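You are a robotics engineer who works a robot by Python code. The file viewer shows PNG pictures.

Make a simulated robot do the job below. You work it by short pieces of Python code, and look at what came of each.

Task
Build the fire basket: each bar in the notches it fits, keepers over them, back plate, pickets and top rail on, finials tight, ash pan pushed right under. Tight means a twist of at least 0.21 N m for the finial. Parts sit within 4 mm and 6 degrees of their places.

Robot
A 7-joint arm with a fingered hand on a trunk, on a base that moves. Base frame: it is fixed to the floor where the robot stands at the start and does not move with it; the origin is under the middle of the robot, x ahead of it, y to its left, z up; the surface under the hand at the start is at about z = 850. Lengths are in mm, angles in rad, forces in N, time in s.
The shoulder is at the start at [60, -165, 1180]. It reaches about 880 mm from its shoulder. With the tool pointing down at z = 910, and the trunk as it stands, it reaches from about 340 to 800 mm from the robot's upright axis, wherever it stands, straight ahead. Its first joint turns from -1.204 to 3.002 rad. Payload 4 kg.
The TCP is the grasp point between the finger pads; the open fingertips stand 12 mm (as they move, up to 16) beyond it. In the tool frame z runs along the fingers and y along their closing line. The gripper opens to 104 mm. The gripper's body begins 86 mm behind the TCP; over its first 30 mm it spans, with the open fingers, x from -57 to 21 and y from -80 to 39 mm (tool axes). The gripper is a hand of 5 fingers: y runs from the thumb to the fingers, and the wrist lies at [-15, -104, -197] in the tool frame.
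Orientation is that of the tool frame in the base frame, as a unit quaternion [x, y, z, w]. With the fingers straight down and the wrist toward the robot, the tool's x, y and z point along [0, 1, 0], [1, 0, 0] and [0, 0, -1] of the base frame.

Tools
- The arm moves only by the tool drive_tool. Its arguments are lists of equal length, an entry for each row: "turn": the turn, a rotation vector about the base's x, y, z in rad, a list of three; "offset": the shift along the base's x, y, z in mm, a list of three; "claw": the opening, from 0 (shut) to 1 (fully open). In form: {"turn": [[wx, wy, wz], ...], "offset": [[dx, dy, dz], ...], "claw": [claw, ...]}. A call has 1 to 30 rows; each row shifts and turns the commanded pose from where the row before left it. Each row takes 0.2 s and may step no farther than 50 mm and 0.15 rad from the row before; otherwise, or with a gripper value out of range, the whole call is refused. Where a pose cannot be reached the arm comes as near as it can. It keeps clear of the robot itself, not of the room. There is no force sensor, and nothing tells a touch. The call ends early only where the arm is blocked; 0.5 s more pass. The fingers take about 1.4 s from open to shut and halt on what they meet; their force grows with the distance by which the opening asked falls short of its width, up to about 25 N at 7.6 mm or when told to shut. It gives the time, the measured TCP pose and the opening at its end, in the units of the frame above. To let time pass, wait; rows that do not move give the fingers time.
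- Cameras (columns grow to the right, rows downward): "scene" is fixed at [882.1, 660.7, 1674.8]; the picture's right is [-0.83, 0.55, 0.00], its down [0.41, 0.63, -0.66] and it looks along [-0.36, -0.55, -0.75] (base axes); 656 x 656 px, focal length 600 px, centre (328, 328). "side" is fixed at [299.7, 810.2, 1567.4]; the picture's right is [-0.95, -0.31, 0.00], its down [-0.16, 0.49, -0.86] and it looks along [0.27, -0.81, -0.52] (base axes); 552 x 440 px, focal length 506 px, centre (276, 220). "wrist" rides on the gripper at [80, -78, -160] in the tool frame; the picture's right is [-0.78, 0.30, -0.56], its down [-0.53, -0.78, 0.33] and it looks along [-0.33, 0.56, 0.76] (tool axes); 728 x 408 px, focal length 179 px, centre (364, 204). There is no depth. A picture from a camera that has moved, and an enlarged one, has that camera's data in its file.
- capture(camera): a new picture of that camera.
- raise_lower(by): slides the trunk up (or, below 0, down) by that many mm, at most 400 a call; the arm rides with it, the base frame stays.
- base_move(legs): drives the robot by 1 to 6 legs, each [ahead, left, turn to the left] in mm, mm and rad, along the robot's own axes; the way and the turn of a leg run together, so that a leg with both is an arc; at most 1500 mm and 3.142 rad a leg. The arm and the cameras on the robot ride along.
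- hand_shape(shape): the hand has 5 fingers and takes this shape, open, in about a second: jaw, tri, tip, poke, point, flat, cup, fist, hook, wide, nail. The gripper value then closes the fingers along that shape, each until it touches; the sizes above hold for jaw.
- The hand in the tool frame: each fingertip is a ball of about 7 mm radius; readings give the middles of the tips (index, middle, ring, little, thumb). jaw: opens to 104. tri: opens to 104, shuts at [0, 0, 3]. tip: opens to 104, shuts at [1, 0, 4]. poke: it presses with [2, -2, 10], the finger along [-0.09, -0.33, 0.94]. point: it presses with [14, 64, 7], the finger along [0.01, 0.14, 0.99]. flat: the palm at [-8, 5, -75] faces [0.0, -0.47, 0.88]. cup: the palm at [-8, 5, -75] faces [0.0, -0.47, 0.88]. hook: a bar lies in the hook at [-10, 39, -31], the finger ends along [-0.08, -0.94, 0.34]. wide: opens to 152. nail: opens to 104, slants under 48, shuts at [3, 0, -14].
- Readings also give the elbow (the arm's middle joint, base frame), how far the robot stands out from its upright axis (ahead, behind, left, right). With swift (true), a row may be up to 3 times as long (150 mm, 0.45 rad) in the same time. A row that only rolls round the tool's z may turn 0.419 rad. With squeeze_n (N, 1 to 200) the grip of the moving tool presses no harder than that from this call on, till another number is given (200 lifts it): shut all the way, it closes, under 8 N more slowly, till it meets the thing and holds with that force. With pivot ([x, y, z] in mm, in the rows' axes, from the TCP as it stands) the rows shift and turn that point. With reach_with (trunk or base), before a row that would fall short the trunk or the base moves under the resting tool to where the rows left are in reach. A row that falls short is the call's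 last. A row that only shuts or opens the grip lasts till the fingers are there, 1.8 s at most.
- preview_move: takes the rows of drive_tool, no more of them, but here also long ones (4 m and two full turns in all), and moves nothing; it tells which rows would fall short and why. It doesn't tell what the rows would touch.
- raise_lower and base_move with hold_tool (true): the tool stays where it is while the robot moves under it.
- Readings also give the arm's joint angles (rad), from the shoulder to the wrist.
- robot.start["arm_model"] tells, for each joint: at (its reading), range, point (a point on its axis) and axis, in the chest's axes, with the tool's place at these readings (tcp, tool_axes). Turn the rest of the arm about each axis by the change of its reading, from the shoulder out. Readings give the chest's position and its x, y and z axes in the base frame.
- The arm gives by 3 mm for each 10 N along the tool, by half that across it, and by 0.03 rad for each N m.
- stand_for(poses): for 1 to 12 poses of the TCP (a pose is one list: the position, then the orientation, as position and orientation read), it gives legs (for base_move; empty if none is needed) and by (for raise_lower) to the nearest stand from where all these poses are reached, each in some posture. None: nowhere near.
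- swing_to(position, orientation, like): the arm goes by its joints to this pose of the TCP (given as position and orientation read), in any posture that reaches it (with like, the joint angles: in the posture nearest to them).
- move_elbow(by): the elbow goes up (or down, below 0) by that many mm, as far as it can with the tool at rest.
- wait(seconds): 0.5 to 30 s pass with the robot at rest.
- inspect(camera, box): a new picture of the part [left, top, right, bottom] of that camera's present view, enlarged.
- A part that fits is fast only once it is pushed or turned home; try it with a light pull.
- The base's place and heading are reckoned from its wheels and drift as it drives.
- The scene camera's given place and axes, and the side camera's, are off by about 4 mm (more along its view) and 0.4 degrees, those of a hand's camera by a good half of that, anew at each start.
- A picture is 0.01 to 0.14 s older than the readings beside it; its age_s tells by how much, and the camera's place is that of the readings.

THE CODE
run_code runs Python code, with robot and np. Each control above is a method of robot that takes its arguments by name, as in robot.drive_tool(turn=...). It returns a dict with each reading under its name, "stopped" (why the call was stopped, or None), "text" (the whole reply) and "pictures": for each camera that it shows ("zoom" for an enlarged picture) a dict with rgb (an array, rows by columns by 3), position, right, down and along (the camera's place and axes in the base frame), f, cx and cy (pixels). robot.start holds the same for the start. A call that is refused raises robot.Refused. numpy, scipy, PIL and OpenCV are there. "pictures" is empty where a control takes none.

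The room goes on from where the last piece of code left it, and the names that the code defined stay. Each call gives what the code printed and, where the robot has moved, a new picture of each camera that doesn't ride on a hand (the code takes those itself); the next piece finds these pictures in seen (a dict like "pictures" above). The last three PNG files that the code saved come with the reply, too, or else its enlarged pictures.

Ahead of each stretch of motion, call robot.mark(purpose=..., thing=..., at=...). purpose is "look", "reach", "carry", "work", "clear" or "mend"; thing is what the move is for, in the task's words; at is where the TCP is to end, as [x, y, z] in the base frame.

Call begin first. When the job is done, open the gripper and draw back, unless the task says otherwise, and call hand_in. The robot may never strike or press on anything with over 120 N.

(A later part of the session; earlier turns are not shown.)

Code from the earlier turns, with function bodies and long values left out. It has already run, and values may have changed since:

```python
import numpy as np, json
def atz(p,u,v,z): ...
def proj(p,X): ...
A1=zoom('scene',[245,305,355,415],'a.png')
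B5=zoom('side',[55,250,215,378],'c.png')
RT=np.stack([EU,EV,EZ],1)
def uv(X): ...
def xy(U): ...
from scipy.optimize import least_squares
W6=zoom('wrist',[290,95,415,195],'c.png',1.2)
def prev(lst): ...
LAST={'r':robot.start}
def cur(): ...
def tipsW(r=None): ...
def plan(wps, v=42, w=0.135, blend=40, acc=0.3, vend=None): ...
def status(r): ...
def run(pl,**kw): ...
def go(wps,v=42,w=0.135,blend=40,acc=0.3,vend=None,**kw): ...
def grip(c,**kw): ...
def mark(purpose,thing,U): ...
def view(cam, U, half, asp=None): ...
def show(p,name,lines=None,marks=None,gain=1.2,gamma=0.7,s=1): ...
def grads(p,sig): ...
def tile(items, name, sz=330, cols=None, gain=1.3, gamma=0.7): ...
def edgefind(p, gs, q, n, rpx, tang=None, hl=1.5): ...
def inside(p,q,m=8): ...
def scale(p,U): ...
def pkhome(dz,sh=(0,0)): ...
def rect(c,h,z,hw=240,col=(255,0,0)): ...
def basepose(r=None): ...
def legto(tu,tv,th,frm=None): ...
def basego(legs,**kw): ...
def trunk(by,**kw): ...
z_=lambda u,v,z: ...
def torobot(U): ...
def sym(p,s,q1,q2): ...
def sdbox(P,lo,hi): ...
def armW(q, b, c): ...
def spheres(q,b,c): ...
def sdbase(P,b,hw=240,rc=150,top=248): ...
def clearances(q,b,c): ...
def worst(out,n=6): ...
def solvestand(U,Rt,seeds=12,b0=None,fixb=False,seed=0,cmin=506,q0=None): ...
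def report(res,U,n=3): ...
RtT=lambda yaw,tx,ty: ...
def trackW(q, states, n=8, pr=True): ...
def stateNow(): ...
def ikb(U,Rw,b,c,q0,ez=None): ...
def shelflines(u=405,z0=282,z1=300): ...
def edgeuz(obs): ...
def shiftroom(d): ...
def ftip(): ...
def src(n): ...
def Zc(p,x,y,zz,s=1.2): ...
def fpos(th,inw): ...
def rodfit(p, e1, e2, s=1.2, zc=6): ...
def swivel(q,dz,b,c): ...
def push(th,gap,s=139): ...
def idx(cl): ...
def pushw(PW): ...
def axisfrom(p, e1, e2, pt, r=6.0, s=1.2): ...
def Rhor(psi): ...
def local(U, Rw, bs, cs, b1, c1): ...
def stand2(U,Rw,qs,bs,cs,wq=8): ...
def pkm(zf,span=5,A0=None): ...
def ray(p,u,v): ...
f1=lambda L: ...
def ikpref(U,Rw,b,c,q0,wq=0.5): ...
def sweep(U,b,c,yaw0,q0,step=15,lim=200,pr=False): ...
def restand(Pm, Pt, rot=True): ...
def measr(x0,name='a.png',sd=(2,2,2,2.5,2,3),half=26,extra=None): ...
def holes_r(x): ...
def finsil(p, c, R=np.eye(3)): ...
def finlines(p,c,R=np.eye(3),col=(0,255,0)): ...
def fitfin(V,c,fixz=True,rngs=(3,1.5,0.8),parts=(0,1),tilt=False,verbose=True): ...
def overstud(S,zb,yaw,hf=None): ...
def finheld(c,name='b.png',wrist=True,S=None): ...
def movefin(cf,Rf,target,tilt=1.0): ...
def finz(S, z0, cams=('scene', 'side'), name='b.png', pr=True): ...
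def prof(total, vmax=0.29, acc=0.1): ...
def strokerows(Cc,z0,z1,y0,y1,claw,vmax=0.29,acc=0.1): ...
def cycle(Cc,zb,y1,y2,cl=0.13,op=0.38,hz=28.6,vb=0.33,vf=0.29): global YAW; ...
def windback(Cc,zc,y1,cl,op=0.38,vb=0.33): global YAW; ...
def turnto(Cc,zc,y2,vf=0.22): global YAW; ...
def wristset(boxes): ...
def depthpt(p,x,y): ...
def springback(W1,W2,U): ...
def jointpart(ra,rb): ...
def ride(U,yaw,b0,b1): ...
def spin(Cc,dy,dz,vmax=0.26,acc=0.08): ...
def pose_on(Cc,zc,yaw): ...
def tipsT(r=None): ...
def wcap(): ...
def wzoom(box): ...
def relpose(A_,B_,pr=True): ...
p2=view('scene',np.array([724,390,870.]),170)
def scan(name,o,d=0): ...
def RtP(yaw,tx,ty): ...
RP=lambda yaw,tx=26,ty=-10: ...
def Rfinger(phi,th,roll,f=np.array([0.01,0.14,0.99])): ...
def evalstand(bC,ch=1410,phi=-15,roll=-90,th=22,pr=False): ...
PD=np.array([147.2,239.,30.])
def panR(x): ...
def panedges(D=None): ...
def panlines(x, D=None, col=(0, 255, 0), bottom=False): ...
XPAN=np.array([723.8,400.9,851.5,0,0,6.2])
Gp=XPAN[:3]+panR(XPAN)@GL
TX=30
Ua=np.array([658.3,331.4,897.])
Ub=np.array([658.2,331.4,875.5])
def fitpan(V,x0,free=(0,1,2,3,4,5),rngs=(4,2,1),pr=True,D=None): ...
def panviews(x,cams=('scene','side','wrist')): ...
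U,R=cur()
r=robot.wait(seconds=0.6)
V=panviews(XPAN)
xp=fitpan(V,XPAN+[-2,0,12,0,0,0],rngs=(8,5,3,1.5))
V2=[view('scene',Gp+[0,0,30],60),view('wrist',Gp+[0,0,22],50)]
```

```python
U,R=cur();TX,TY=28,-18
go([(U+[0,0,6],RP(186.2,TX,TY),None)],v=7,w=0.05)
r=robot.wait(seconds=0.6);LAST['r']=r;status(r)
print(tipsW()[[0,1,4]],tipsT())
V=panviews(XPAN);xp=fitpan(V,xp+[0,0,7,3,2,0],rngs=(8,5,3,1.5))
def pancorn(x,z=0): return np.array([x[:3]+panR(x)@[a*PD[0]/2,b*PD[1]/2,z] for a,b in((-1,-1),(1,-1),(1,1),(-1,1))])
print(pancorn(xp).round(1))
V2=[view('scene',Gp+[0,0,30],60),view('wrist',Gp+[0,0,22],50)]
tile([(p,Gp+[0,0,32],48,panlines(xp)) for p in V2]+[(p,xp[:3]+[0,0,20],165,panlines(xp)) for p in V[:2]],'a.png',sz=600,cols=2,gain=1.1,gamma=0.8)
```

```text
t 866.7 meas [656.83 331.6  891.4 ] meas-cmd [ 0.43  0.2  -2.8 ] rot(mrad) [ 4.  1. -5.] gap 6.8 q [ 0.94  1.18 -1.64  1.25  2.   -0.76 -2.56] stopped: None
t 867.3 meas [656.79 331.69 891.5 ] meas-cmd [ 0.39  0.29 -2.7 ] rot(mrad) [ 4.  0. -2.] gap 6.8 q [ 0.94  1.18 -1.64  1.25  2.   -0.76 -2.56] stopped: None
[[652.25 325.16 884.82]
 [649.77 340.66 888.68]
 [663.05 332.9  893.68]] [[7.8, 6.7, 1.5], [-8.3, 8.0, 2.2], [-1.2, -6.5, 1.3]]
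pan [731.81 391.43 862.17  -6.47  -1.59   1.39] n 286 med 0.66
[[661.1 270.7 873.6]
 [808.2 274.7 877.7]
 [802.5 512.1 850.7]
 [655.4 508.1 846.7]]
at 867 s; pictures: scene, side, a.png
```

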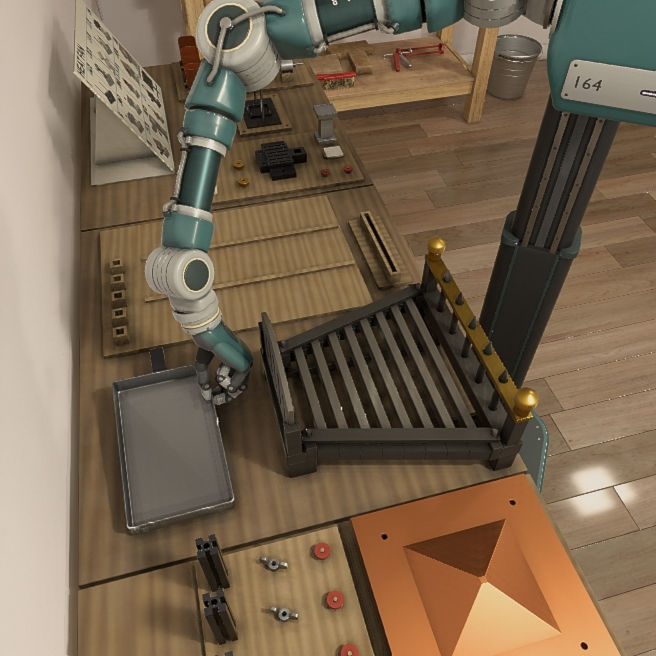

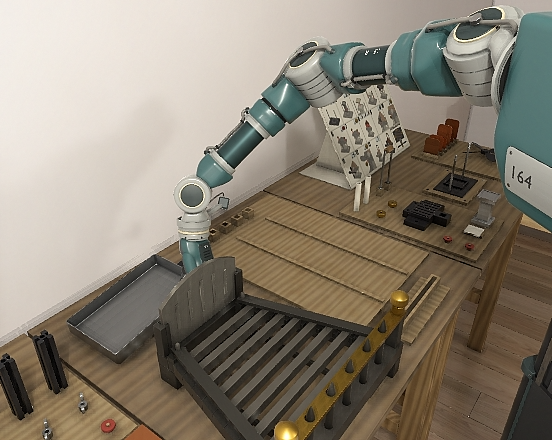

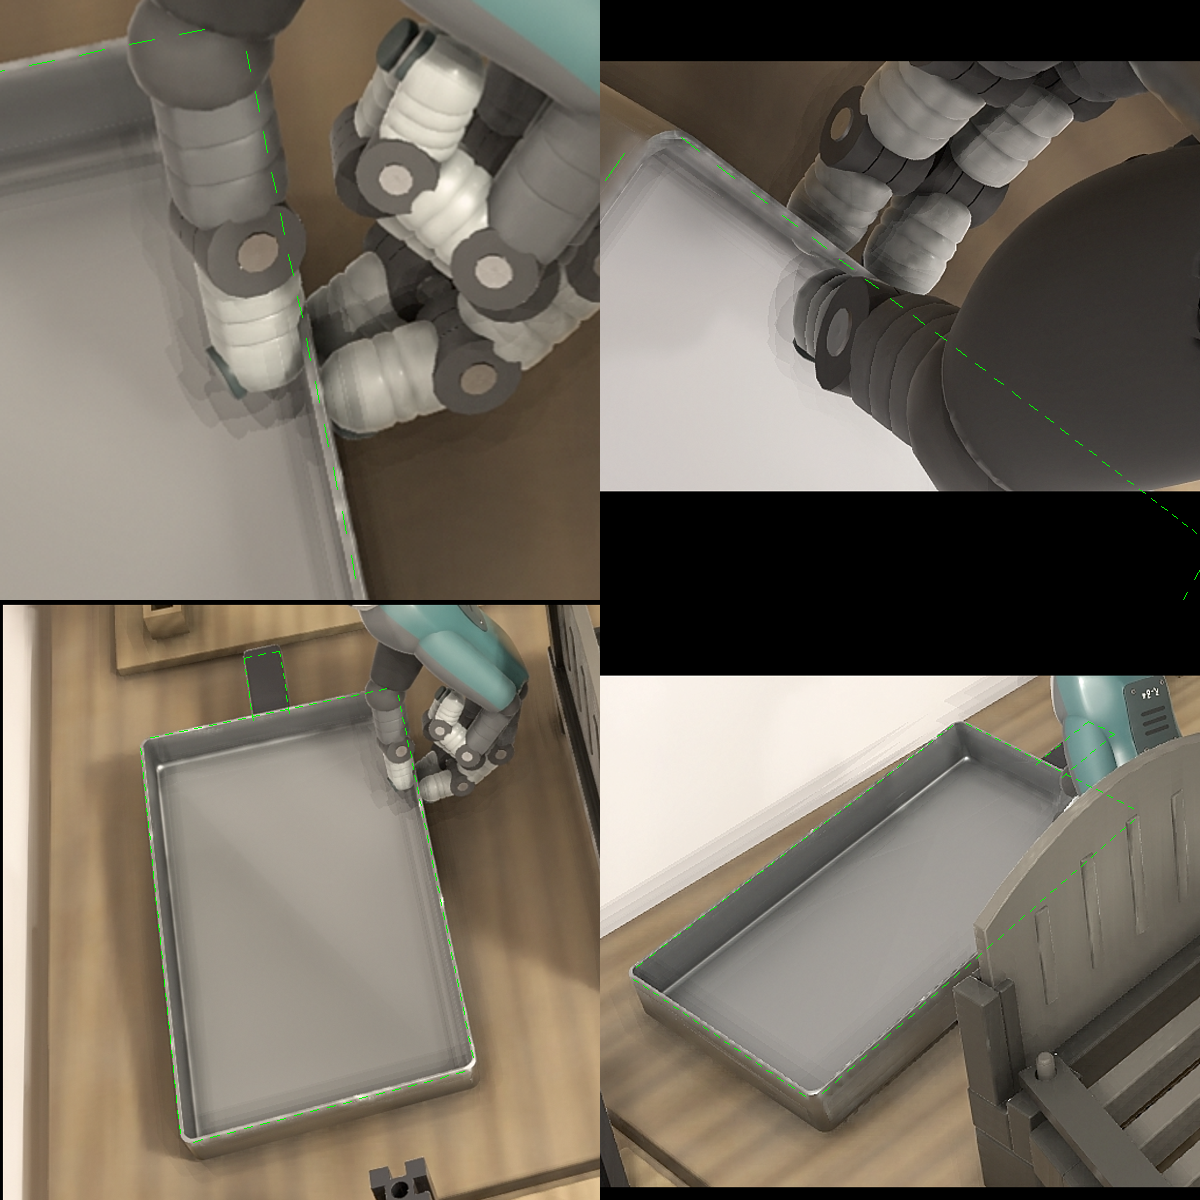

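```python
q0=np.array(LAST['r']['joint angles']);s0=stateNow();bB=s0[2];c=1410
G2=np.array([736,249,873.])
for ch in (1410,1330):
    print(ch)
    st=[s0,(s0[0]+[0,0,15],RtP(186,28,-18),bB,c),(np.array([700,290,925.]),RtP(140,14,-9),bB,(c+ch)/2),(G2+[0,0,35],RtP(92,0,0),bB,ch),(G2,RtP(92,0,0),bB,ch),(G2+[-30,0,215],RtP(90,0,0),bB,ch)]
    Q=trackW(q0,st,n=5)
    for bC in ([-330,330,20.],[-400,400,0.],[-400,330,15.]):
        bC=np.array(bC);Ur,yr=ride(st[-1][0],90,bB,bC);print(bC,Ur.round(0),yr)
        trackW(Q[-1],[st[-1],(Ur,RtP(yr,0,0),bC,ch),(np.array([-40,379,1075.]),RtP(0,0,0),bC,ch),(np.array([-35,379,876.]),RtP(0,0,0),bC,ch),(np.array([170,379,873.]),RtP(0,0,0),bC,ch)],n=5)
```

```text
1410
[656. 331. 909.] q [ 0.95  1.21 -1.64  1.26  2.01 -0.79 -2.56] err 0.0 jm 0.42 |q6| 0.78 elbow [ 514.   76. 1328.] {'hand-frame': -13, 'hand-slab': 20, 'wrist-frame': 54, 'cam-frame': 61}
[700. 290. 925.] q [ 0.97  1.18 -1.61  0.97  2.27 -0.94 -2.09] err 0.0 jm 0.53 |q6| 0.82 elbow [ 516.   87. 1325.] {'hand-frame': -1, 'hand-slab': 38, 'cam-frame': 63, 'wrist-frame': 74}
[736. 249. 908.] q [ 0.74  1.14 -1.46  0.66  2.76 -0.9  -1.8 ] err 0.0 jm 0.10 |q6| 0.90 elbow [ 504.   79. 1294.] {'hand-slab': 46, 'cam-frame': 68, 'hand-frame': 73, 'wrist-wall': 73}
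[736. 249. 873.] q [ 0.7   0.99 -1.44  0.4   2.8  -0.98 -1.9 ] err 0.0 jm 0.06 |q6| 0.91 elbow [ 495.  115. 1256.] {'hand-slab': 11, 'cam-frame': 60, 'wrist-wall': 73, 'fore-wall': 87}
[ 706.  249. 1088.] q [ 0.96  1.6  -1.38  1.35  2.36 -0.85 -1.27] err 0.0 jm 0.11 |q6| 0.79 elbow [ 478.  -25. 1408.] {'hand-slab': 54, 'cam-frame': 66, 'wrist-wall': 80, 'fore-wall': 94}
[-330.  330.   20.] [ 249.  -25. 1088.] 55.38678148725028
[ 249.  -25. 1088.] q [ 0.97  1.6  -1.39  1.35  2.36 -0.85 -1.27] err 0.0 jm 0.50 |q6| 0.77 elbow [ -94. -121. 1408.] {'hand-frame': 105, 'base-legL': 143, 'cam-frame': 205, 'wrist-wall': 211}
[ -40.  379. 1075.] q [ 1.3   0.41 -2.04  2.48  0.6  -1.98  2.47] err 45.2 jm 0.03 |q6| 0.47 elbow [ 108.  186. 1317.] {'hand-frame': 130, 'hand-slab': 224, 'elbow-frame': 252, 'upper-frame': 260}
[-35. 379. 876.] q [ 1.03  0.37 -2.34  2.02  0.19 -1.63  2.55] err 0.0 jm 0.05 |q6| 1.63 elbow [  71.  183. 1233.] {'elbow-frame': 201, 'hand-slab': 206, 'upper-frame': 209, 'fore-frame': 211}
[170. 379. 873.] q [ 1.27  0.5  -2.31  1.66  0.36 -1.08  2.28] err 0.0 jm 0.23 |q6| 1.08 elbow [ 102.  151. 1307.] {'hand-frame': 11, 'hand-slab': 23, 'hand-apron': 109, 'wrist-frame': 113}
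[-400.  400.    0.] [  23. -131. 1088.] 35.38678148725028
[  23. -131. 1088.] q [ 0.98  1.6  -1.4   1.35  2.36 -0.85 -1.27] err 0.0 jm 0.49 |q6| 0.66 elbow [-333. -105. 1408.] {'hand-frame': 97, 'base-legL': 145, 'cam-frame': 210, 'wrist-frame': 222}
[ -40.  379. 1075.] q [ 0.85  0.64 -1.46  2.41  0.27 -1.78  1.54] err 0.0 jm 0.03 |q6| 0.49 elbow [-127.   47. 1225.] {'hand-frame': 229, 'hand-slab': 285, 'wrist-frame': 369, 'hand-apron': 371}
[-35. 379. 876.] q [ 0.62  0.6  -1.67  1.91 -0.08 -1.32  1.67] err 0.0 jm 0.18 |q6| 1.32 elbow [-173.   61. 1172.] {'hand-slab': 206, 'hand-frame': 216, 'hand-apron': 266, 'hand-legL': 282}
[170. 379. 873.] q [ 0.87  0.4  -1.56  1.32  0.28 -0.94  1.39] err 0.0 jm 0.69 |q6| 0.94 elbow [ -97.  122. 1203.] {'hand-frame': 11, 'hand-slab': 23, 'hand-apron': 109, 'wrist-frame': 113}
[-400.  330.   15.] [ 146.  -74. 1088.] 50.38678148725028
[ 146.  -74. 1088.] q [ 0.97  1.6  -1.39  1.35  2.36 -0.85 -1.27] err 0.0 jm 0.50 |q6| 0.75 elbow [-204. -140. 1408.] {'hand-frame': 100, 'base-legL': 153, 'cam-frame': 208, 'wrist-frame': 218}
[ -40.  379. 1075.] q [ 0.86  0.63 -1.48  2.41  0.3  -1.94  1.77] err 1.7 jm 0.03 |q6| 0.51 elbow [ -42.   64. 1227.] {'hand-frame': 180, 'hand-slab': 239, 'elbow-frame': 309, 'upper-frame': 317}
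[-35. 379. 876.] q [ 0.65  0.59 -1.7   1.91 -0.04 -1.48  1.9 ] err 0.0 jm 0.16 |q6| 1.48 elbow [ -88.   64. 1175.] {'hand-slab': 206, 'hand-frame': 216, 'hand-apron': 266, 'hand-legL': 282}
[170. 379. 873.] q [ 0.87  0.53 -1.58  1.4   0.28 -1.04  1.61] err 0.0 jm 0.62 |q6| 1.04 elbow [ -37.   97. 1215.] {'hand-frame': 11, 'hand-slab': 23, 'hand-apron': 109, 'wrist-frame': 113}
1330
[656. 331. 909.] q [ 0.95  1.21 -1.64  1.26  2.01 -0.79 -2.56] err 0.0 jm 0.42 |q6| 0.78 elbow [ 514.   76. 1328.] {'hand-frame': -13, 'hand-slab': 20, 'wrist-frame': 54, 'cam-frame': 61}
[700. 290. 925.] q [ 1.05  1.26 -1.61  1.09  2.2  -0.98 -2.  ] err 0.0 jm 0.55 |q6| 0.83 elbow [ 516.   68. 1307.] {'hand-frame': -1, 'hand-slab': 38, 'cam-frame': 63, 'wrist-frame': 74}
[736. 249. 908.] q [ 0.93  1.35 -1.56  0.97  2.64 -0.86 -1.62] err 0.0 jm 0.23 |q6| 0.86 elbow [ 506.   35. 1275.] {'hand-slab': 46, 'cam-frame': 68, 'hand-frame': 73, 'wrist-wall': 73}
[736. 249. 873.] q [ 0.85  1.27 -1.55  0.86  2.72 -0.85 -1.71] err 0.0 jm 0.15 |q6| 0.85 elbow [ 508.   53. 1253.] {'hand-slab': 11, 'cam-frame': 60, 'wrist-wall': 73, 'fore-wall': 87}
[ 706.  249. 1088.] q [ 1.14  1.67 -1.33  1.41  2.21 -1.02 -1.09] err 0.0 jm 0.25 |q6| 0.83 elbow [ 466.  -42. 1341.] {'hand-slab': 54, 'cam-frame': 66, 'wrist-wall': 80, 'fore-wall': 94}
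[-330.  330.   20.] [ 249.  -25. 1088.] 55.38678148725028
[ 249.  -25. 1088.] q [ 1.14  1.67 -1.33  1.41  2.21 -1.02 -1.09] err 0.0 jm 0.65 |q6| 0.96 elbow [-114. -128. 1341.] {'hand-frame': 105, 'base-legL': 143, 'cam-frame': 205, 'wrist-wall': 211}
[ -40.  379. 1075.] q [ 1.55  0.33 -1.84  2.48  1.04 -1.98  2.5 ] err 77.2 jm 0.03 |q6| 0.68 elbow [ 120.  220. 1318.] {'hand-frame': 123, 'hand-slab': 224, 'elbow-frame': 248, 'upper-frame': 256}
[-35. 379. 876.] q [ 1.14  0.43 -2.27  2.26  0.28 -1.77  2.51] err 36.6 jm 0.03 |q6| 1.77 elbow [  89.  171. 1188.] {'elbow-frame': 158, 'upper-frame': 166, 'fore-frame': 168, 'hand-slab': 206}
[170. 379. 873.] q [ 1.4   0.62 -2.22  1.88  0.45 -1.19  2.15] err 0.0 jm 0.30 |q6| 1.19 elbow [ 106.  116. 1270.] {'hand-frame': 11, 'hand-slab': 23, 'hand-apron': 109, 'wrist-frame': 113}
[-400.  400.    0.] [  23. -131. 1088.] 35.38678148725028
[  23. -131. 1088.] q [ 1.15  1.67 -1.34  1.41  2.21 -1.02 -1.09] err 0.0 jm 0.64 |q6| 0.87 elbow [-354. -104. 1340.] {'hand-frame': 97, 'base-legL': 145, 'cam-frame': 210, 'wrist-frame': 222}
[ -40.  379. 1075.] q [ 1.14  0.6  -1.43  2.48  0.62 -1.9   1.65] err 27.3 jm 0.03 |q6| 0.70 elbow [ -75.   61. 1211.] {'hand-frame': 211, 'hand-slab': 283, 'elbow-frame': 329, 'fore-frame': 336}
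[-35. 379. 876.] q [ 0.85  0.63 -1.77  2.14  0.09 -1.49  1.73] err 0.0 jm 0.04 |q6| 1.49 elbow [-130.   50. 1139.] {'hand-slab': 206, 'hand-frame': 216, 'hand-apron': 266, 'hand-legL': 282}
[170. 379. 873.] q [ 1.05  0.48 -1.64  1.55  0.43 -1.08  1.42] err 0.0 jm 0.46 |q6| 1.08 elbow [ -74.   95. 1175.] {'hand-frame': 11, 'hand-slab': 23, 'hand-apron': 109, 'wrist-frame': 113}
[-400.  330.   15.] [ 146.  -74. 1088.] 50.38678148725028
[ 146.  -74. 1088.] q [ 1.14  1.67 -1.33  1.41  2.21 -1.02 -1.09] err 0.0 jm 0.64 |q6| 0.94 elbow [-225. -145. 1341.] {'hand-frame': 100, 'base-legL': 153, 'cam-frame': 208, 'wrist-frame': 218}
[ -40.  379. 1075.] q [ 1.29  0.6  -1.57  2.48  0.73 -1.98  1.99] err 30.0 jm 0.03 |q6| 0.71 elbow [  15.   90. 1249.] {'hand-frame': 180, 'hand-slab': 239, 'elbow-frame': 271, 'upper-frame': 279}
[-35. 379. 876.] q [ 1.    0.59 -1.94  2.14  0.2  -1.62  2.07] err 0.0 jm 0.05 |q6| 1.62 elbow [ -22.   81. 1166.] {'hand-slab': 206, 'hand-frame': 216, 'elbow-frame': 259, 'fore-frame': 264}
[170. 379. 873.] q [ 1.17  0.6  -1.83  1.62  0.47 -1.13  1.73] err 0.0 jm 0.45 |q6| 1.13 elbow [   2.   85. 1214.] {'hand-frame': 11, 'hand-slab': 23, 'hand-apron': 109, 'wrist-frame': 113}
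at 867 s; pictures: none, as the robot has not moved
```

```python
U,R=cur()
mark('mend','ash pan',U+[0,0,-19])
r=go([(U+[0,0,-19],RP(186.2,28,-14),None)],v=9,w=0.05)
print(tipsW()[[0,1,4]])
V=panviews(XPAN,('scene','side'));xp=fitpan(V,np.array([731,393,852,0,0,1.5]),rngs=(6,4,2,1.2))
print(pancorn(xp).round(1))
tile([(p,xp[:3]+[0,0,20],165,panlines(xp)) for p in V[:2]],'a.png',sz=650,cols=2,gain=1.1,gamma=0.8)
```

```text
t 868.8 meas [655.55 333.04 873.4 ] meas-cmd [-0.85  1.64 -1.8 ] rot(mrad) [5. 4. 2.] gap 7.1 q [ 0.94  1.12 -1.67  1.19  1.94 -0.78 -2.5 ] stopped: None
[[650.99 327.5  865.13]
 [648.48 342.25 870.91]
 [662.97 331.51 874.85]]
pan [730.11 391.84 851.57  -0.56  -0.32  -0.54] n 201 med 0.62
[[655.4 273.  852.3]
 [802.6 271.7 853.2]
 [804.8 510.6 850.8]
 [657.6 512.  850. ]]
at 869 s; pictures: scene, side, a.png
```

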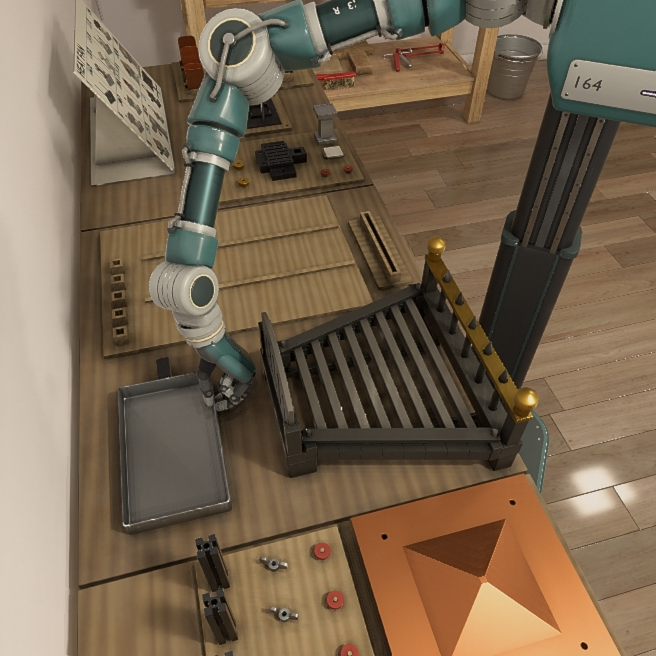

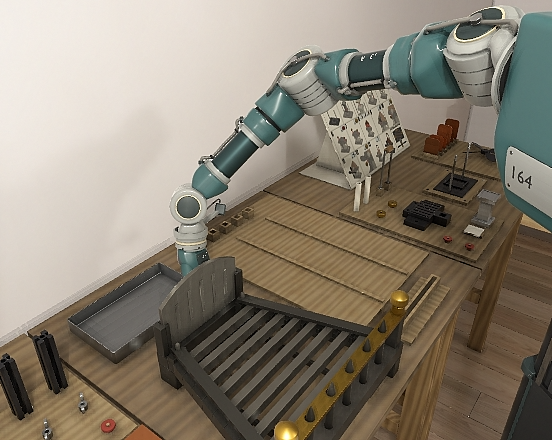

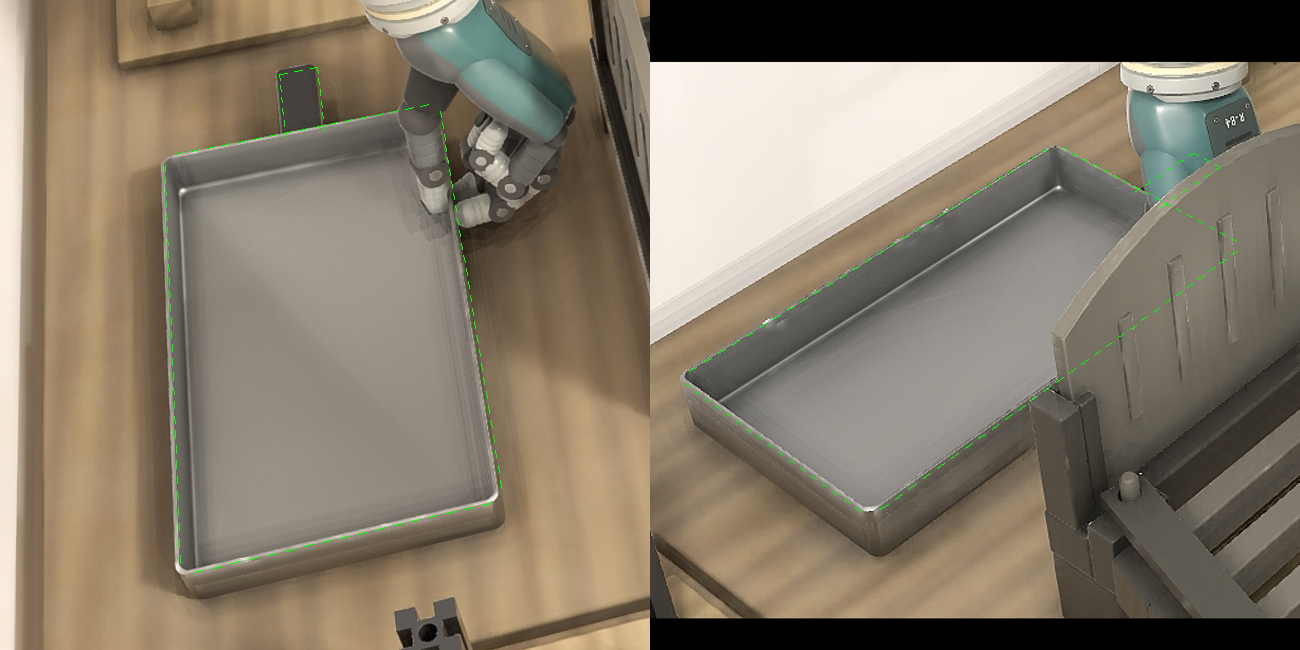

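```python
XPAN=np.array([731.0,392.0,851.5,0,0,-0.6])
GL=np.array([0,-142.5,21.5]);G2=XPAN[:3]+panR(XPAN)@GL;print(G2)
U,R=cur();TY=-10;YG=90+XPAN[5]
W_=[(U+[0,0,34],RP(186.2,27,-14),0.14,14),(np.array([700,288,920.]),RP(138,13,-12),0.38,40),(G2+[0,0,32],RP(YG,0,TY),0.62)]
pl=[(U,R,0.13)]+plan(W_,v=40,w=0.135,acc=0.3,vend=0.35)
rr=prev([p[:2] for p in pl]+[(G2,RP(YG,0,TY)),(G2+[-30,0,215],RP(YG,0,TY))])
q0=np.array(LAST['r']['joint angles']);s0=stateNow()
Q=trackW(q0,[s0]+[(w[0],RT.T@w[1],bB,1410) for w in W_]+[(G2,RtP(YG,0,TY),bB,1410),(G2+[-30,0,215],RtP(YG,0,TY),bB,1410)],n=5)
```

```text
[729.51 249.51 873.  ]
every row is in reach
fingertips at the last pose, as now bent (base frame): [[737.0, -6.0, 1082.0], [751.0, -12.0, 1087.0], [751.0, -24.0, 1156.0], [761.0, -29.0, 1163.0], [736.0, -22.0, 1084.0]]
[656. 331. 909.] q [ 0.99  1.18 -1.66  1.24  1.94 -0.86 -2.49] err 0.0 jm 0.48 |q6| 0.81 elbow [ 517.   88. 1327.] {'hand-frame': -13, 'hand-slab': 5, 'wrist-frame': 46, 'cam-frame': 60}
[700. 288. 920.] q [ 0.92  1.2  -1.58  1.    2.32 -0.87 -2.13] err 0.0 jm 0.54 |q6| 0.86 elbow [ 513.   76. 1324.] {'hand-frame': 0, 'hand-slab': 37, 'cam-frame': 64, 'wrist-frame': 77}
[730. 250. 905.] q [ 0.65  1.28 -1.43  0.99  2.83 -0.54 -1.9 ] err 0.0 jm 0.03 |q6| 0.54 elbow [ 498.   38. 1319.] {'cam-frame': 29, 'hand-slab': 44, 'hand-frame': 68, 'wrist-frame': 99}
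[730. 250. 873.] q [ 0.56  1.18 -1.33  0.86  2.83 -0.57 -1.95] err 0.0 jm 0.03 |q6| 0.54 elbow [ 493.   53. 1288.] {'hand-slab': 12, 'cam-frame': 25, 'wrist-frame': 88, 'cam-slab': 89}
[ 700.  250. 1088.] q [ 0.75  1.7  -1.25  1.55  2.31 -0.58 -1.27] err 0.0 jm 0.10 |q6| 0.49 elbow [ 465.  -42. 1433.] {'cam-frame': 30, 'hand-slab': 55, 'hand-frame': 98, 'wrist-frame': 99}
at 869 s; pictures: scene, side
```

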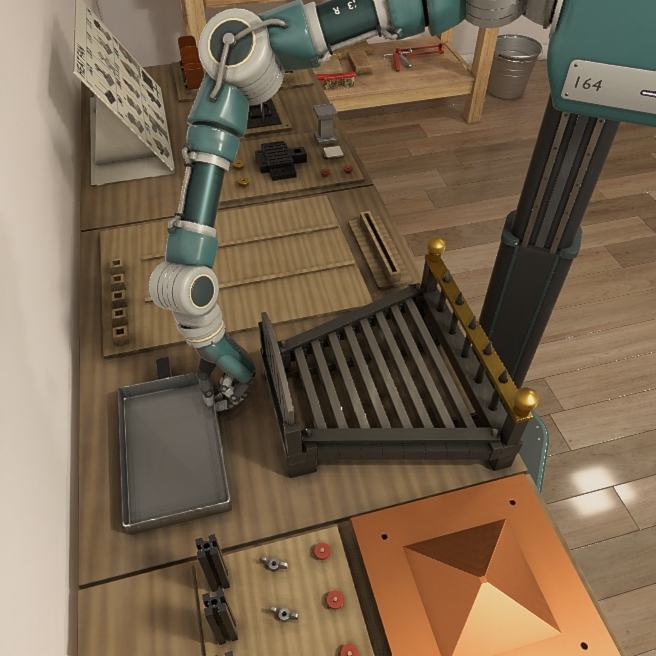

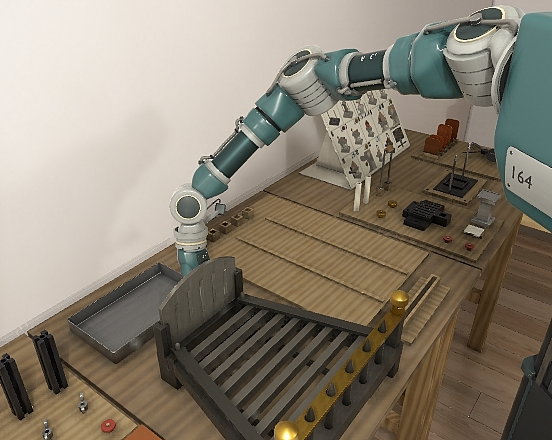

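```python
for tx_ in (0,5):
  for ty_ in (5,0,-4,-8):
    o=trackW(Q[1],[(W_[1][0],RT.T@W_[1][1],bB,1410),(G2+[0,0,32],RtP(YG,tx_,ty_),bB,1410),(G2,RtP(YG,tx_,ty_),bB,1410)],n=4,pr=False)
    print(tx_,ty_,o[0].round(2),o[1].round(2),np.linalg.norm(armW(o[1],bB,1410)[0]-G2).round(1))
```

```text
0 5 [ 0.74  1.09 -1.47  0.57  2.76 -0.98 -1.73] [ 0.72  0.89 -1.44  0.19  2.8  -1.13 -1.84] 0.0
0 0 [ 0.72  1.18 -1.47  0.75  2.79 -0.81 -1.77] [ 0.68  1.06 -1.45  0.56  2.83 -0.87 -1.85] 0.0
0 -4 [ 0.7   1.23 -1.47  0.86  2.8  -0.7  -1.81] [ 0.64  1.12 -1.42  0.71  2.83 -0.74 -1.88] 0.0
0 -8 [ 0.68  1.26 -1.46  0.95  2.83 -0.59 -1.87] [ 0.59  1.17 -1.36  0.82  2.83 -0.63 -1.93] 0.0
5 5 [ 0.81  1.1  -1.53  0.61  2.66 -0.94 -1.63] [ 0.76  0.95 -1.5   0.35  2.71 -1.03 -1.73] 0.0
5 0 [ 0.8   1.18 -1.55  0.79  2.66 -0.78 -1.64] [ 0.74  1.07 -1.51  0.62  2.71 -0.82 -1.73] 0.0
5 -4 [ 0.79  1.23 -1.55  0.9   2.65 -0.65 -1.66] [ 0.72  1.13 -1.52  0.76  2.72 -0.68 -1.75] 0.0
5 -8 [ 0.78  1.27 -1.56  0.99  2.65 -0.54 -1.68] [ 0.7   1.18 -1.51  0.86  2.73 -0.56 -1.78] 0.0
at 869 s; pictures: none, as the robot has not moved
```

```python
TX,TY=-2,-4
U,R=cur()
W_=[(U+[0,0,34],RP(186.2,27,-14),0.14,14),(np.array([700,288,920.]),RP(138,12,-9),0.38,40),(G2+[0,0,30],RP(YG,TX,TY),0.62)]
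pl=plan(W_,v=40,w=0.135,acc=0.3,vend=0.35)
rr=prev([p[:2] for p in pl]+[(G2,RP(YG,TX,TY)),(G2+[-30,0,215],RP(YG,TX,TY))])
if 'every row is in reach' in rr['text']:
    r=grip(0.13)
    mark('reach','ash pan',G2)
    r=go(W_,v=40,w=0.135,acc=0.3,vend=0.35)
    r=robot.wait(seconds=0.5);LAST['r']=r;status(r);print(tipsW(),r['chest position'])
    V=panviews(XPAN);xp=fitpan(V[:2],XPAN,free=(0,1,5),rngs=(4,2,1.2));xw=fitpan(V[2:],xp,free=(0,1,5),rngs=(4,2,1.2))
    V2=[view('scene',G2+[0,0,15],75),view('wrist',G2+[0,0,10],75),view('side',G2+[0,0,15],75)]
    tile([(p,G2+[0,0,15],62,panlines(xp)) for p in V2]+[(V[0],xp[:3]+[0,0,20],165,panlines(xp))],'a.png',sz=600,cols=2,gain=1.2,gamma=0.7)
```

```text
every row is in reach
fingertips at the last pose, as now bent (base frame): [[737.0, -5.0, 1083.0], [751.0, -12.0, 1086.0], [757.0, -28.0, 1154.0], [767.0, -33.0, 1160.0], [736.0, -21.0, 1084.0]]
t 869.9 meas [656.01 332.68 873.4 ] meas-cmd [-0.39  1.28 -1.8 ] rot(mrad) [5. 4. 2.] gap 12.9 q [ 0.94  1.12 -1.67  1.19  1.95 -0.79 -2.51] stopped: None
t 874.2 meas [730.08 251.13 901.5 ] meas-cmd [ 0.58  1.62 -1.5 ] rot(mrad) [-4. -2.  3.] gap 63.8 q [ 0.42  1.2  -1.    0.9   2.53 -0.72 -1.71] stopped: None
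t 874.7 meas [730.31 251.1  901.7 ] meas-cmd [ 0.8   1.59 -1.3 ] rot(mrad) [-4. -2.  3.] gap 63.8 q [ 0.42  1.2  -1.    0.9   2.53 -0.72 -1.72] stopped: None
[[722.14 290.08 897.9 ]
 [738.91 289.87 898.8 ]
 [751.42 242.01 958.71]
 [763.31 242.11 966.29]
 [729.97 210.64 896.71]] [102.2, 172.8, 1409.6]
pan [729.59 392.41 851.5    0.     0.    -0.61] n 196 med 0.97
pan [728.82 390.12 851.5    0.     0.    -0.45] n 89 med 0.66
at 875 s; pictures: scene, side, a.png
```

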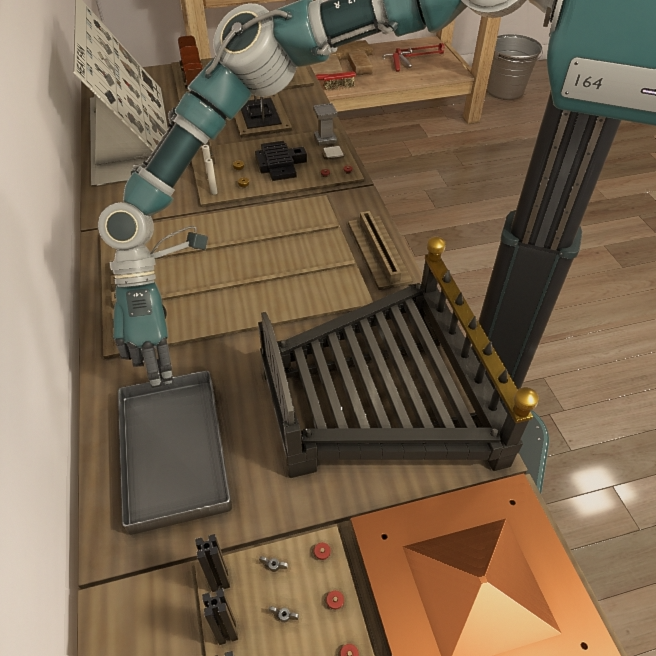

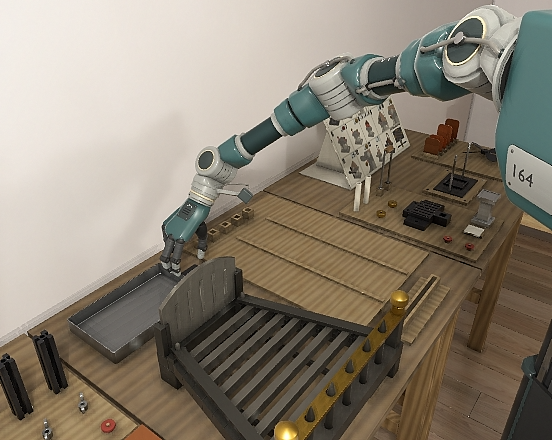

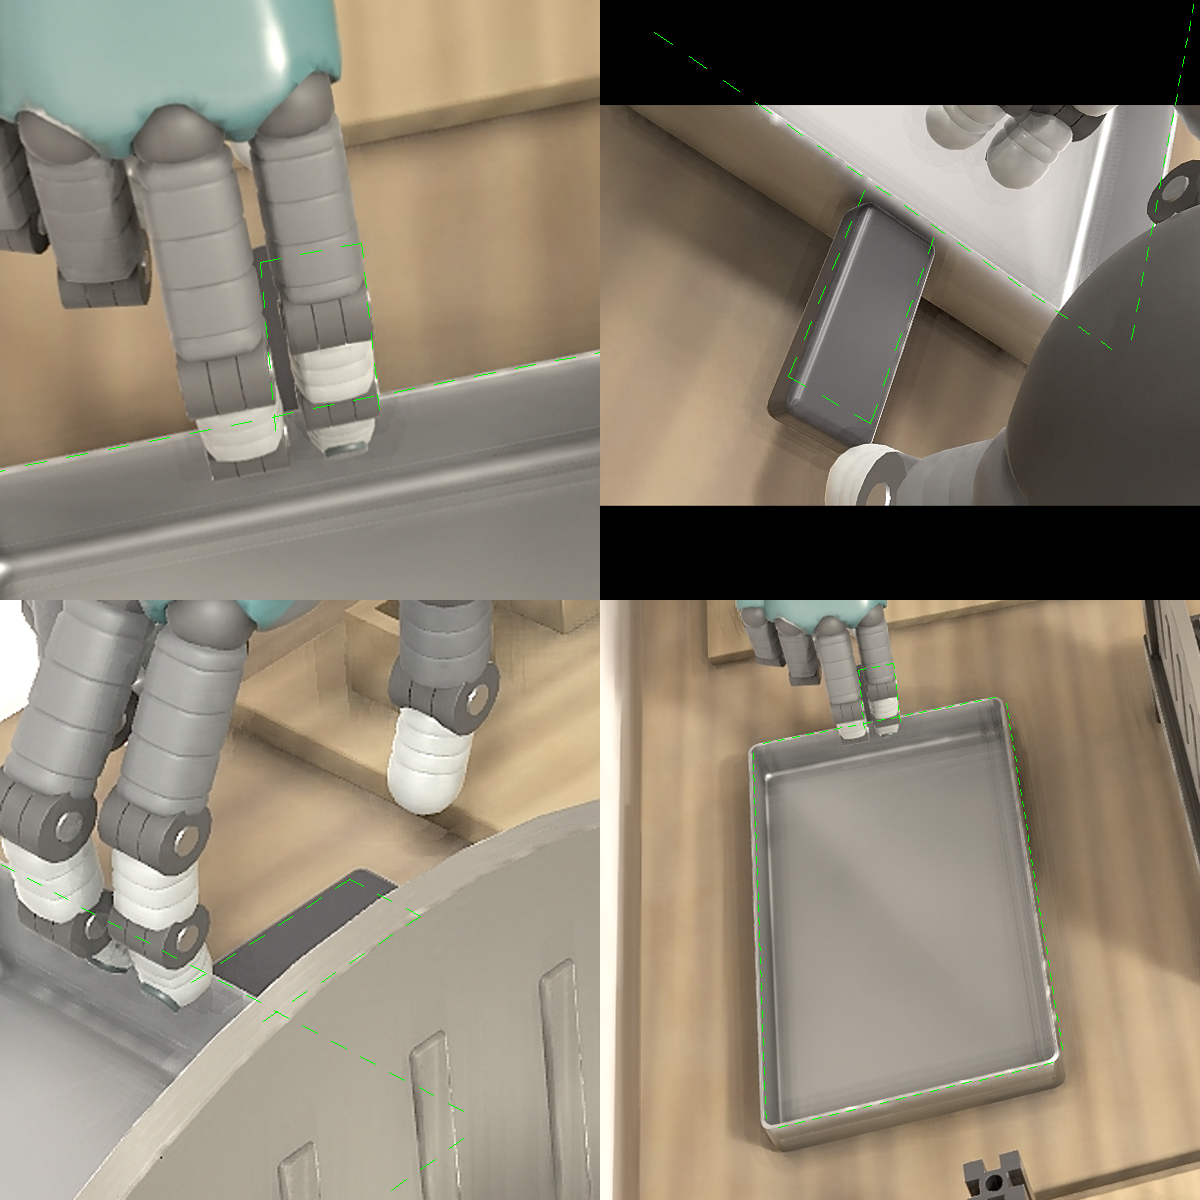

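```python
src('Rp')
pw=view('wrist',G2+[0,-5,0],45)
show(pw,'a.png',s=1.8,gain=1.5,gamma=0.6)
# the start pictures show the whole handle
X0=np.array([723.8,400.9,851.5,0,0,6.2])
Hc0=X0[:3]+panR(X0)@[0,-144,20]
tile([(B5,Hc0,45,panlines(X0)),(W6,Hc0,45,panlines(X0)),(A1 if inside(A1,proj(A1,xy(Hc0))) else p2,Hc0,45,panlines(X0))],'b.png',sz=450,cols=3,gain=1.6,gamma=0.6)
```

```text
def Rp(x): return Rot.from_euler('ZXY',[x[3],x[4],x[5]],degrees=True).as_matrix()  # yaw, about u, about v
at 875 s; pictures: a.png, b.png
```

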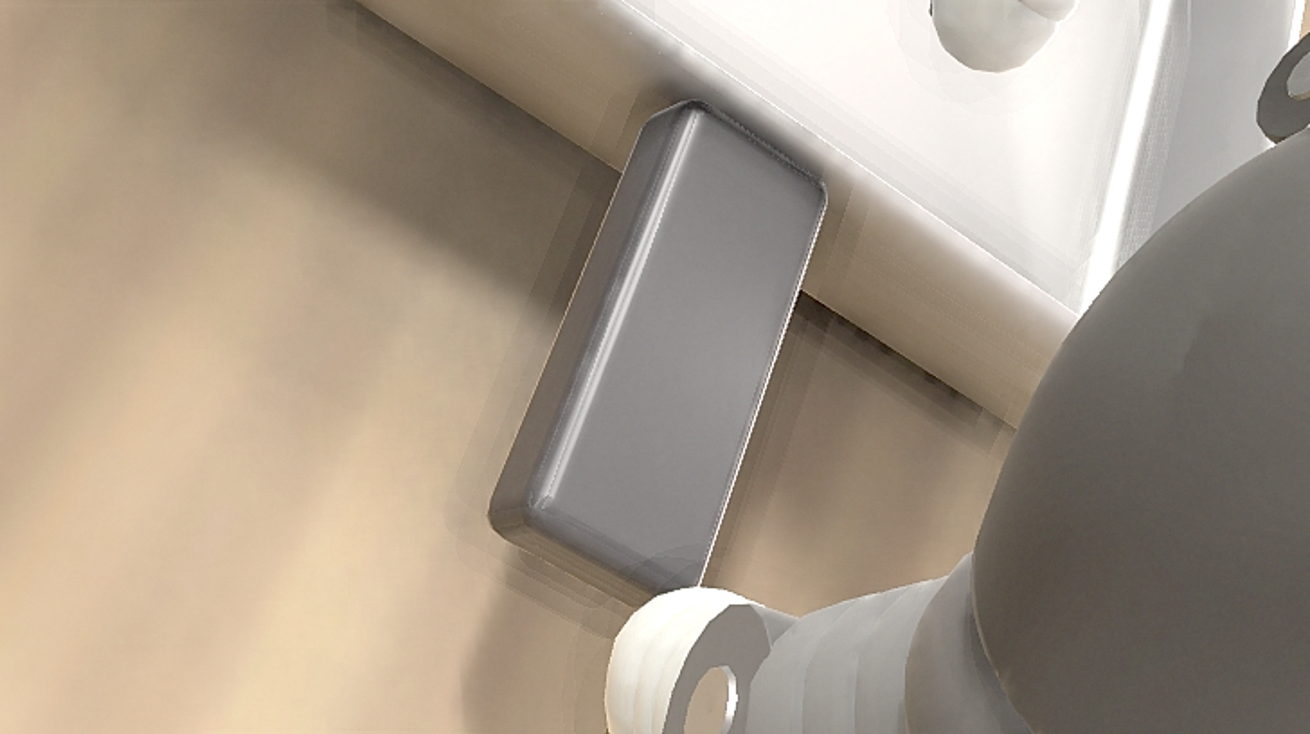

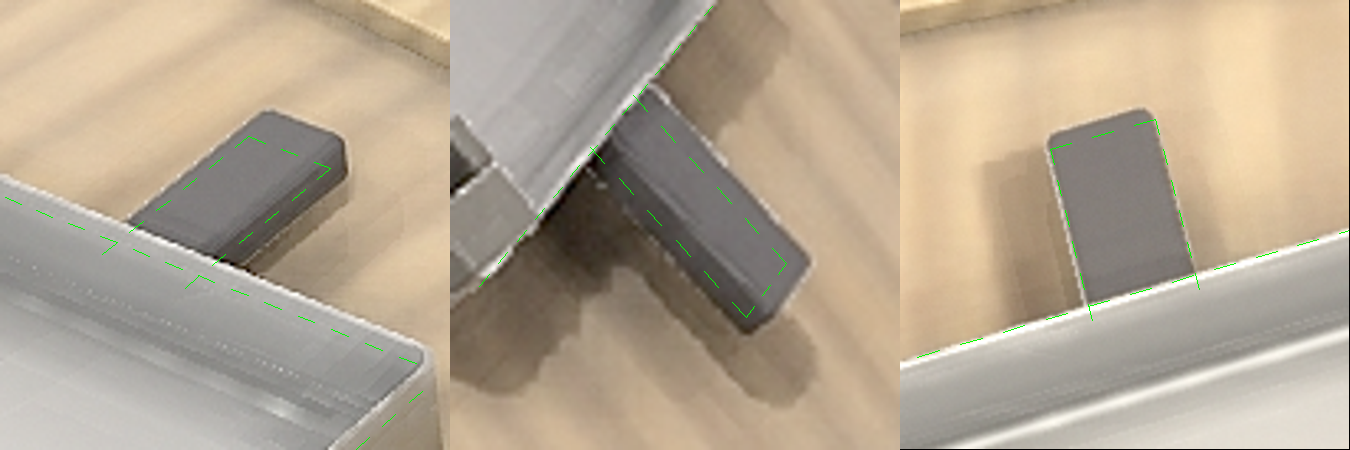

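```python
def atplane(p,x,y,ax,val,s=1.8):
    a=uv(p['position']);b=uv(atz(p,x/s,y/s,0));return a+(b-a)*(val-a[ax])/(b[ax]-a[ax])
print('rim inner',Zc(pw,860,165,881.5,1.8),Zc(pw,700,55,881.5,1.8),'bottom',Zc(pw,620,172,853,1.8),Zc(pw,1015,430,853,1.8))
for vw in (271,272.5):
    print(vw,[atplane(pw,x,y,1,vw).round(1) for x,y in((695,100),(641,128),(828,187))])
for uu in (718.5,720):
    print(uu,[atplane(pw,x,y,0,uu).round(1) for x,y in((488,525),(530,510),(641,128),(570,280),(615,310))])
print([Zc(pw,x,y,877,1.8).round(1) for x,y in((535,508),(700,585),(828,187),(620,555))])
```

```text
rim inner [740.25 273.46 881.5 ] [716.53 273.59 881.5 ] bottom [725.68 271.48 853.  ] [793.62 270.61 853.  ]
271 [array([719.9, 271. , 877.4]), array([720.4, 271. , 865.6]), array([739.4, 271. , 877.7])]
272.5 [array([721.1, 272.5, 874.9]), array([721.6, 272.5, 862.9]), array([740.9, 272.5, 875.2])]
718.5 [array([718.5, 221.7, 871.1]), array([718.5, 222.5, 878.8]), array([718.5, 268.6, 869.8]), array([718.5, 249.8, 867.4]), array([718.5, 243.6, 880.5])]
720 [array([720. , 222.7, 867.8]), array([720. , 223.5, 875.6]), array([720. , 270.5, 866.5]), array([720. , 251.3, 864. ]), array([720. , 245. , 877.3])]
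[array([719.8, 223.4, 877. ]), array([740. , 224.4, 877. ]), array([739.8, 271.4, 877. ]), array([730.3, 223.3, 877. ])]
at 875 s; pictures: none, as the robot has not moved
```

```python
U,R=cur();Un=U+[-0.4,-2.6,-25.8]
mark('reach','ash pan',Un)
r=go([(Un,R,0.59)],v=14)
print(tipsW()[[0,1,4]])
dz=870.8-tipsW()[4,2];dz=float(np.clip(dz,-2.5,2.5)) if abs(dz)>0.9 else 0
Un=Un+[0,0,dz]
r=run([(Un,R,0.52),(Un,R,0.3)])
r=robot.wait(seconds=0.6);LAST['r']=r;status(r);print(tipsW()[[0,1,4]],tipsT())
V2=[view('wrist',G2+[0,0,0],55),view('side',G2+[0,0,15],75)]
tile([(p,G2+[0,0,5],50,None) for p in V2],'a.png',sz=600,cols=2,gain=1.2,gamma=0.7)
```

```text
t 876.4 meas [730.01 248.43 875.4 ] meas-cmd [ 0.9   1.53 -1.8 ] rot(mrad) [-4. -2.  3.] gap 62.3 q [ 0.38  1.11 -0.9   0.77  2.47 -0.77 -1.76] stopped: None
[[721.41 287.   871.96]
 [738.46 286.68 873.28]
 [729.99 209.03 871.67]]
t 877.9 meas [729.79 248.14 875.3 ] meas-cmd [ 0.69  1.24 -1.9 ] rot(mrad) [-6. -2.  5.] gap 45.2 q [ 0.38  1.11 -0.9   0.77  2.47 -0.78 -1.76] stopped: None
t 878.5 meas [729.89 248.18 875.4 ] meas-cmd [ 0.78  1.27 -1.8 ] rot(mrad) [-6. -2.  3.] gap 44.1 q [ 0.38  1.11 -0.9   0.77  2.46 -0.77 -1.76] stopped: None
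[[722.14 280.63 872.07]
 [738.13 280.39 874.12]
 [729.75 219.77 871.76]] [[8.2, 32.3, 3.7], [-7.9, 32.2, 2.8], [0.2, -28.5, 2.8]]
at 879 s; pictures: scene, side, a.png
```

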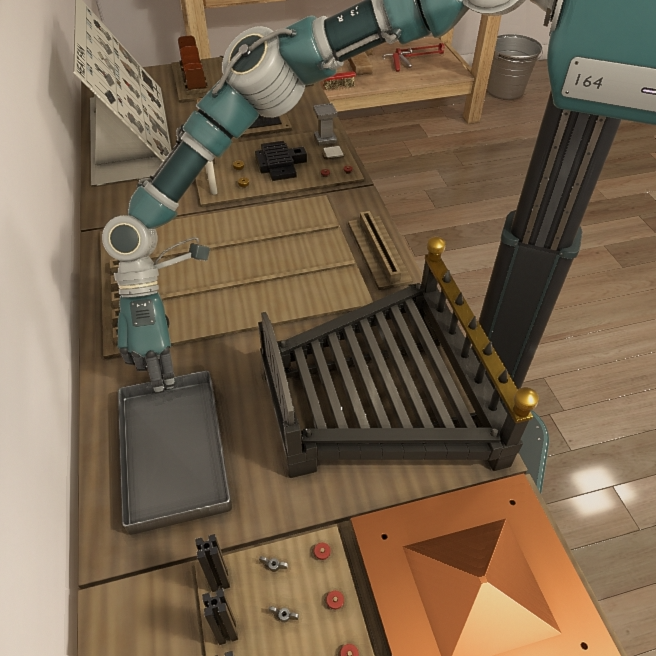

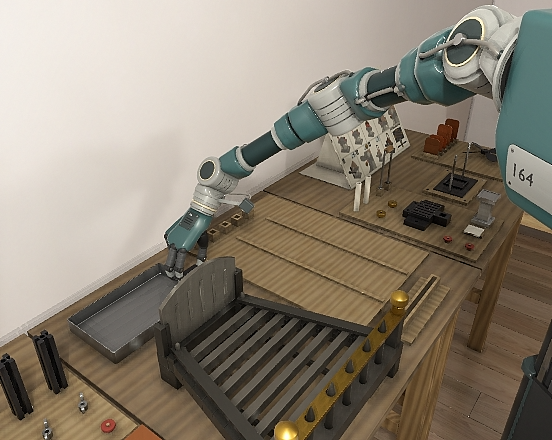

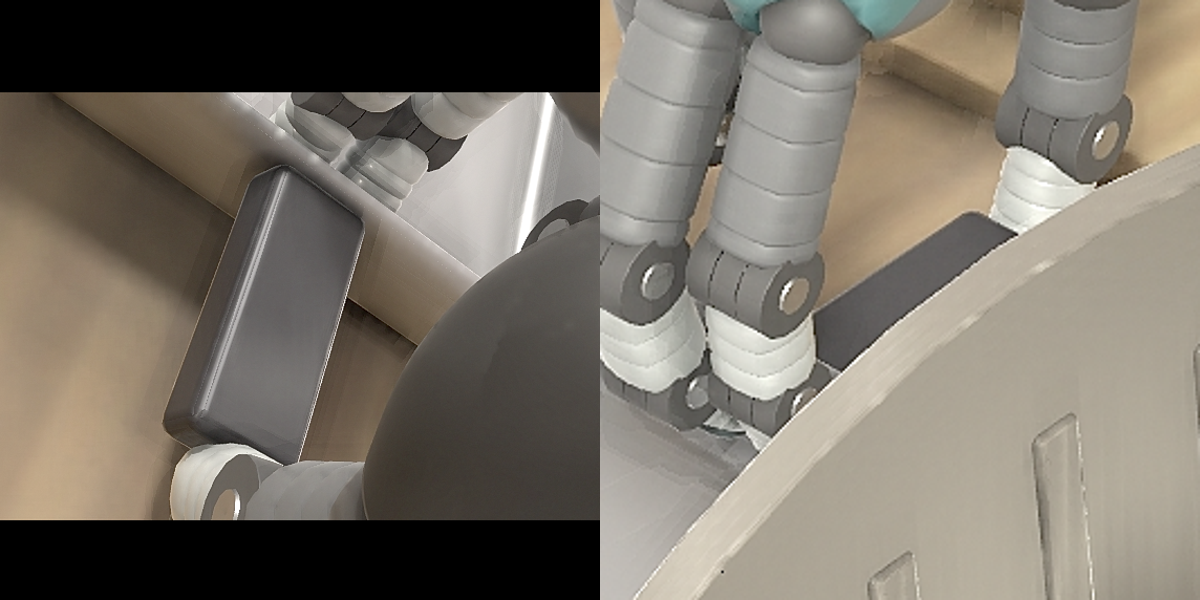

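```python
U,R=cur()
mark('carry','ash pan',np.array([170,379,875.]))
go([(U+[0,0,25],R,None)],v=10)
r=robot.wait(seconds=0.6);LAST['r']=r;status(r)
print(tipsW()[[0,1,4]],tipsT())
V=panviews(XPAN);best=None
xp=fitpan(V,XPAN+[-1,2,16,-4,0,0],rngs=(10,7,4,2,1.2))
print(pancorn(xp).round(1))
V2=[view('wrist',G2+[0,0,25],55)]
tile([(p,G2+[0,0,28],50,panlines(xp)) for p in V2]+[(p,xp[:3]+[0,0,20],165,panlines(xp)) for p in V[:2]],'a.png',sz=600,cols=2,gain=1.1,gamma=0.8)
```

```text
t 880.2 meas [729.47 248.45 900.  ] meas-cmd [ 0.36  1.54 -2.2 ] rot(mrad) [-1. -3.  3.] gap 43.8 q [ 0.35  1.19 -0.89  0.9   2.46 -0.73 -1.7 ] stopped: None
t 880.8 meas [729.35 248.19 899.5 ] meas-cmd [ 0.24  1.29 -2.7 ] rot(mrad) [-3. -4.  3.] gap 43.8 q [ 0.35  1.19 -0.89  0.9   2.46 -0.74 -1.7 ] stopped: None
[[721.41 281.06 896.13]
 [738.79 280.84 897.1 ]
 [731.11 219.08 895.91]] [[8.4, 32.7, 3.8], [-9.0, 32.6, 4.1], [-1.7, -29.2, 2.8]]
pan [727.1  391.56 867.17  -3.69  -0.9   -0.17] n 274 med 0.89
[[653.2 272.5 873.7]
 [800.3 272.2 876. ]
 [801.  510.7 860.6]
 [653.9 511.  858.3]]
at 881 s; pictures: scene, side, a.png
```

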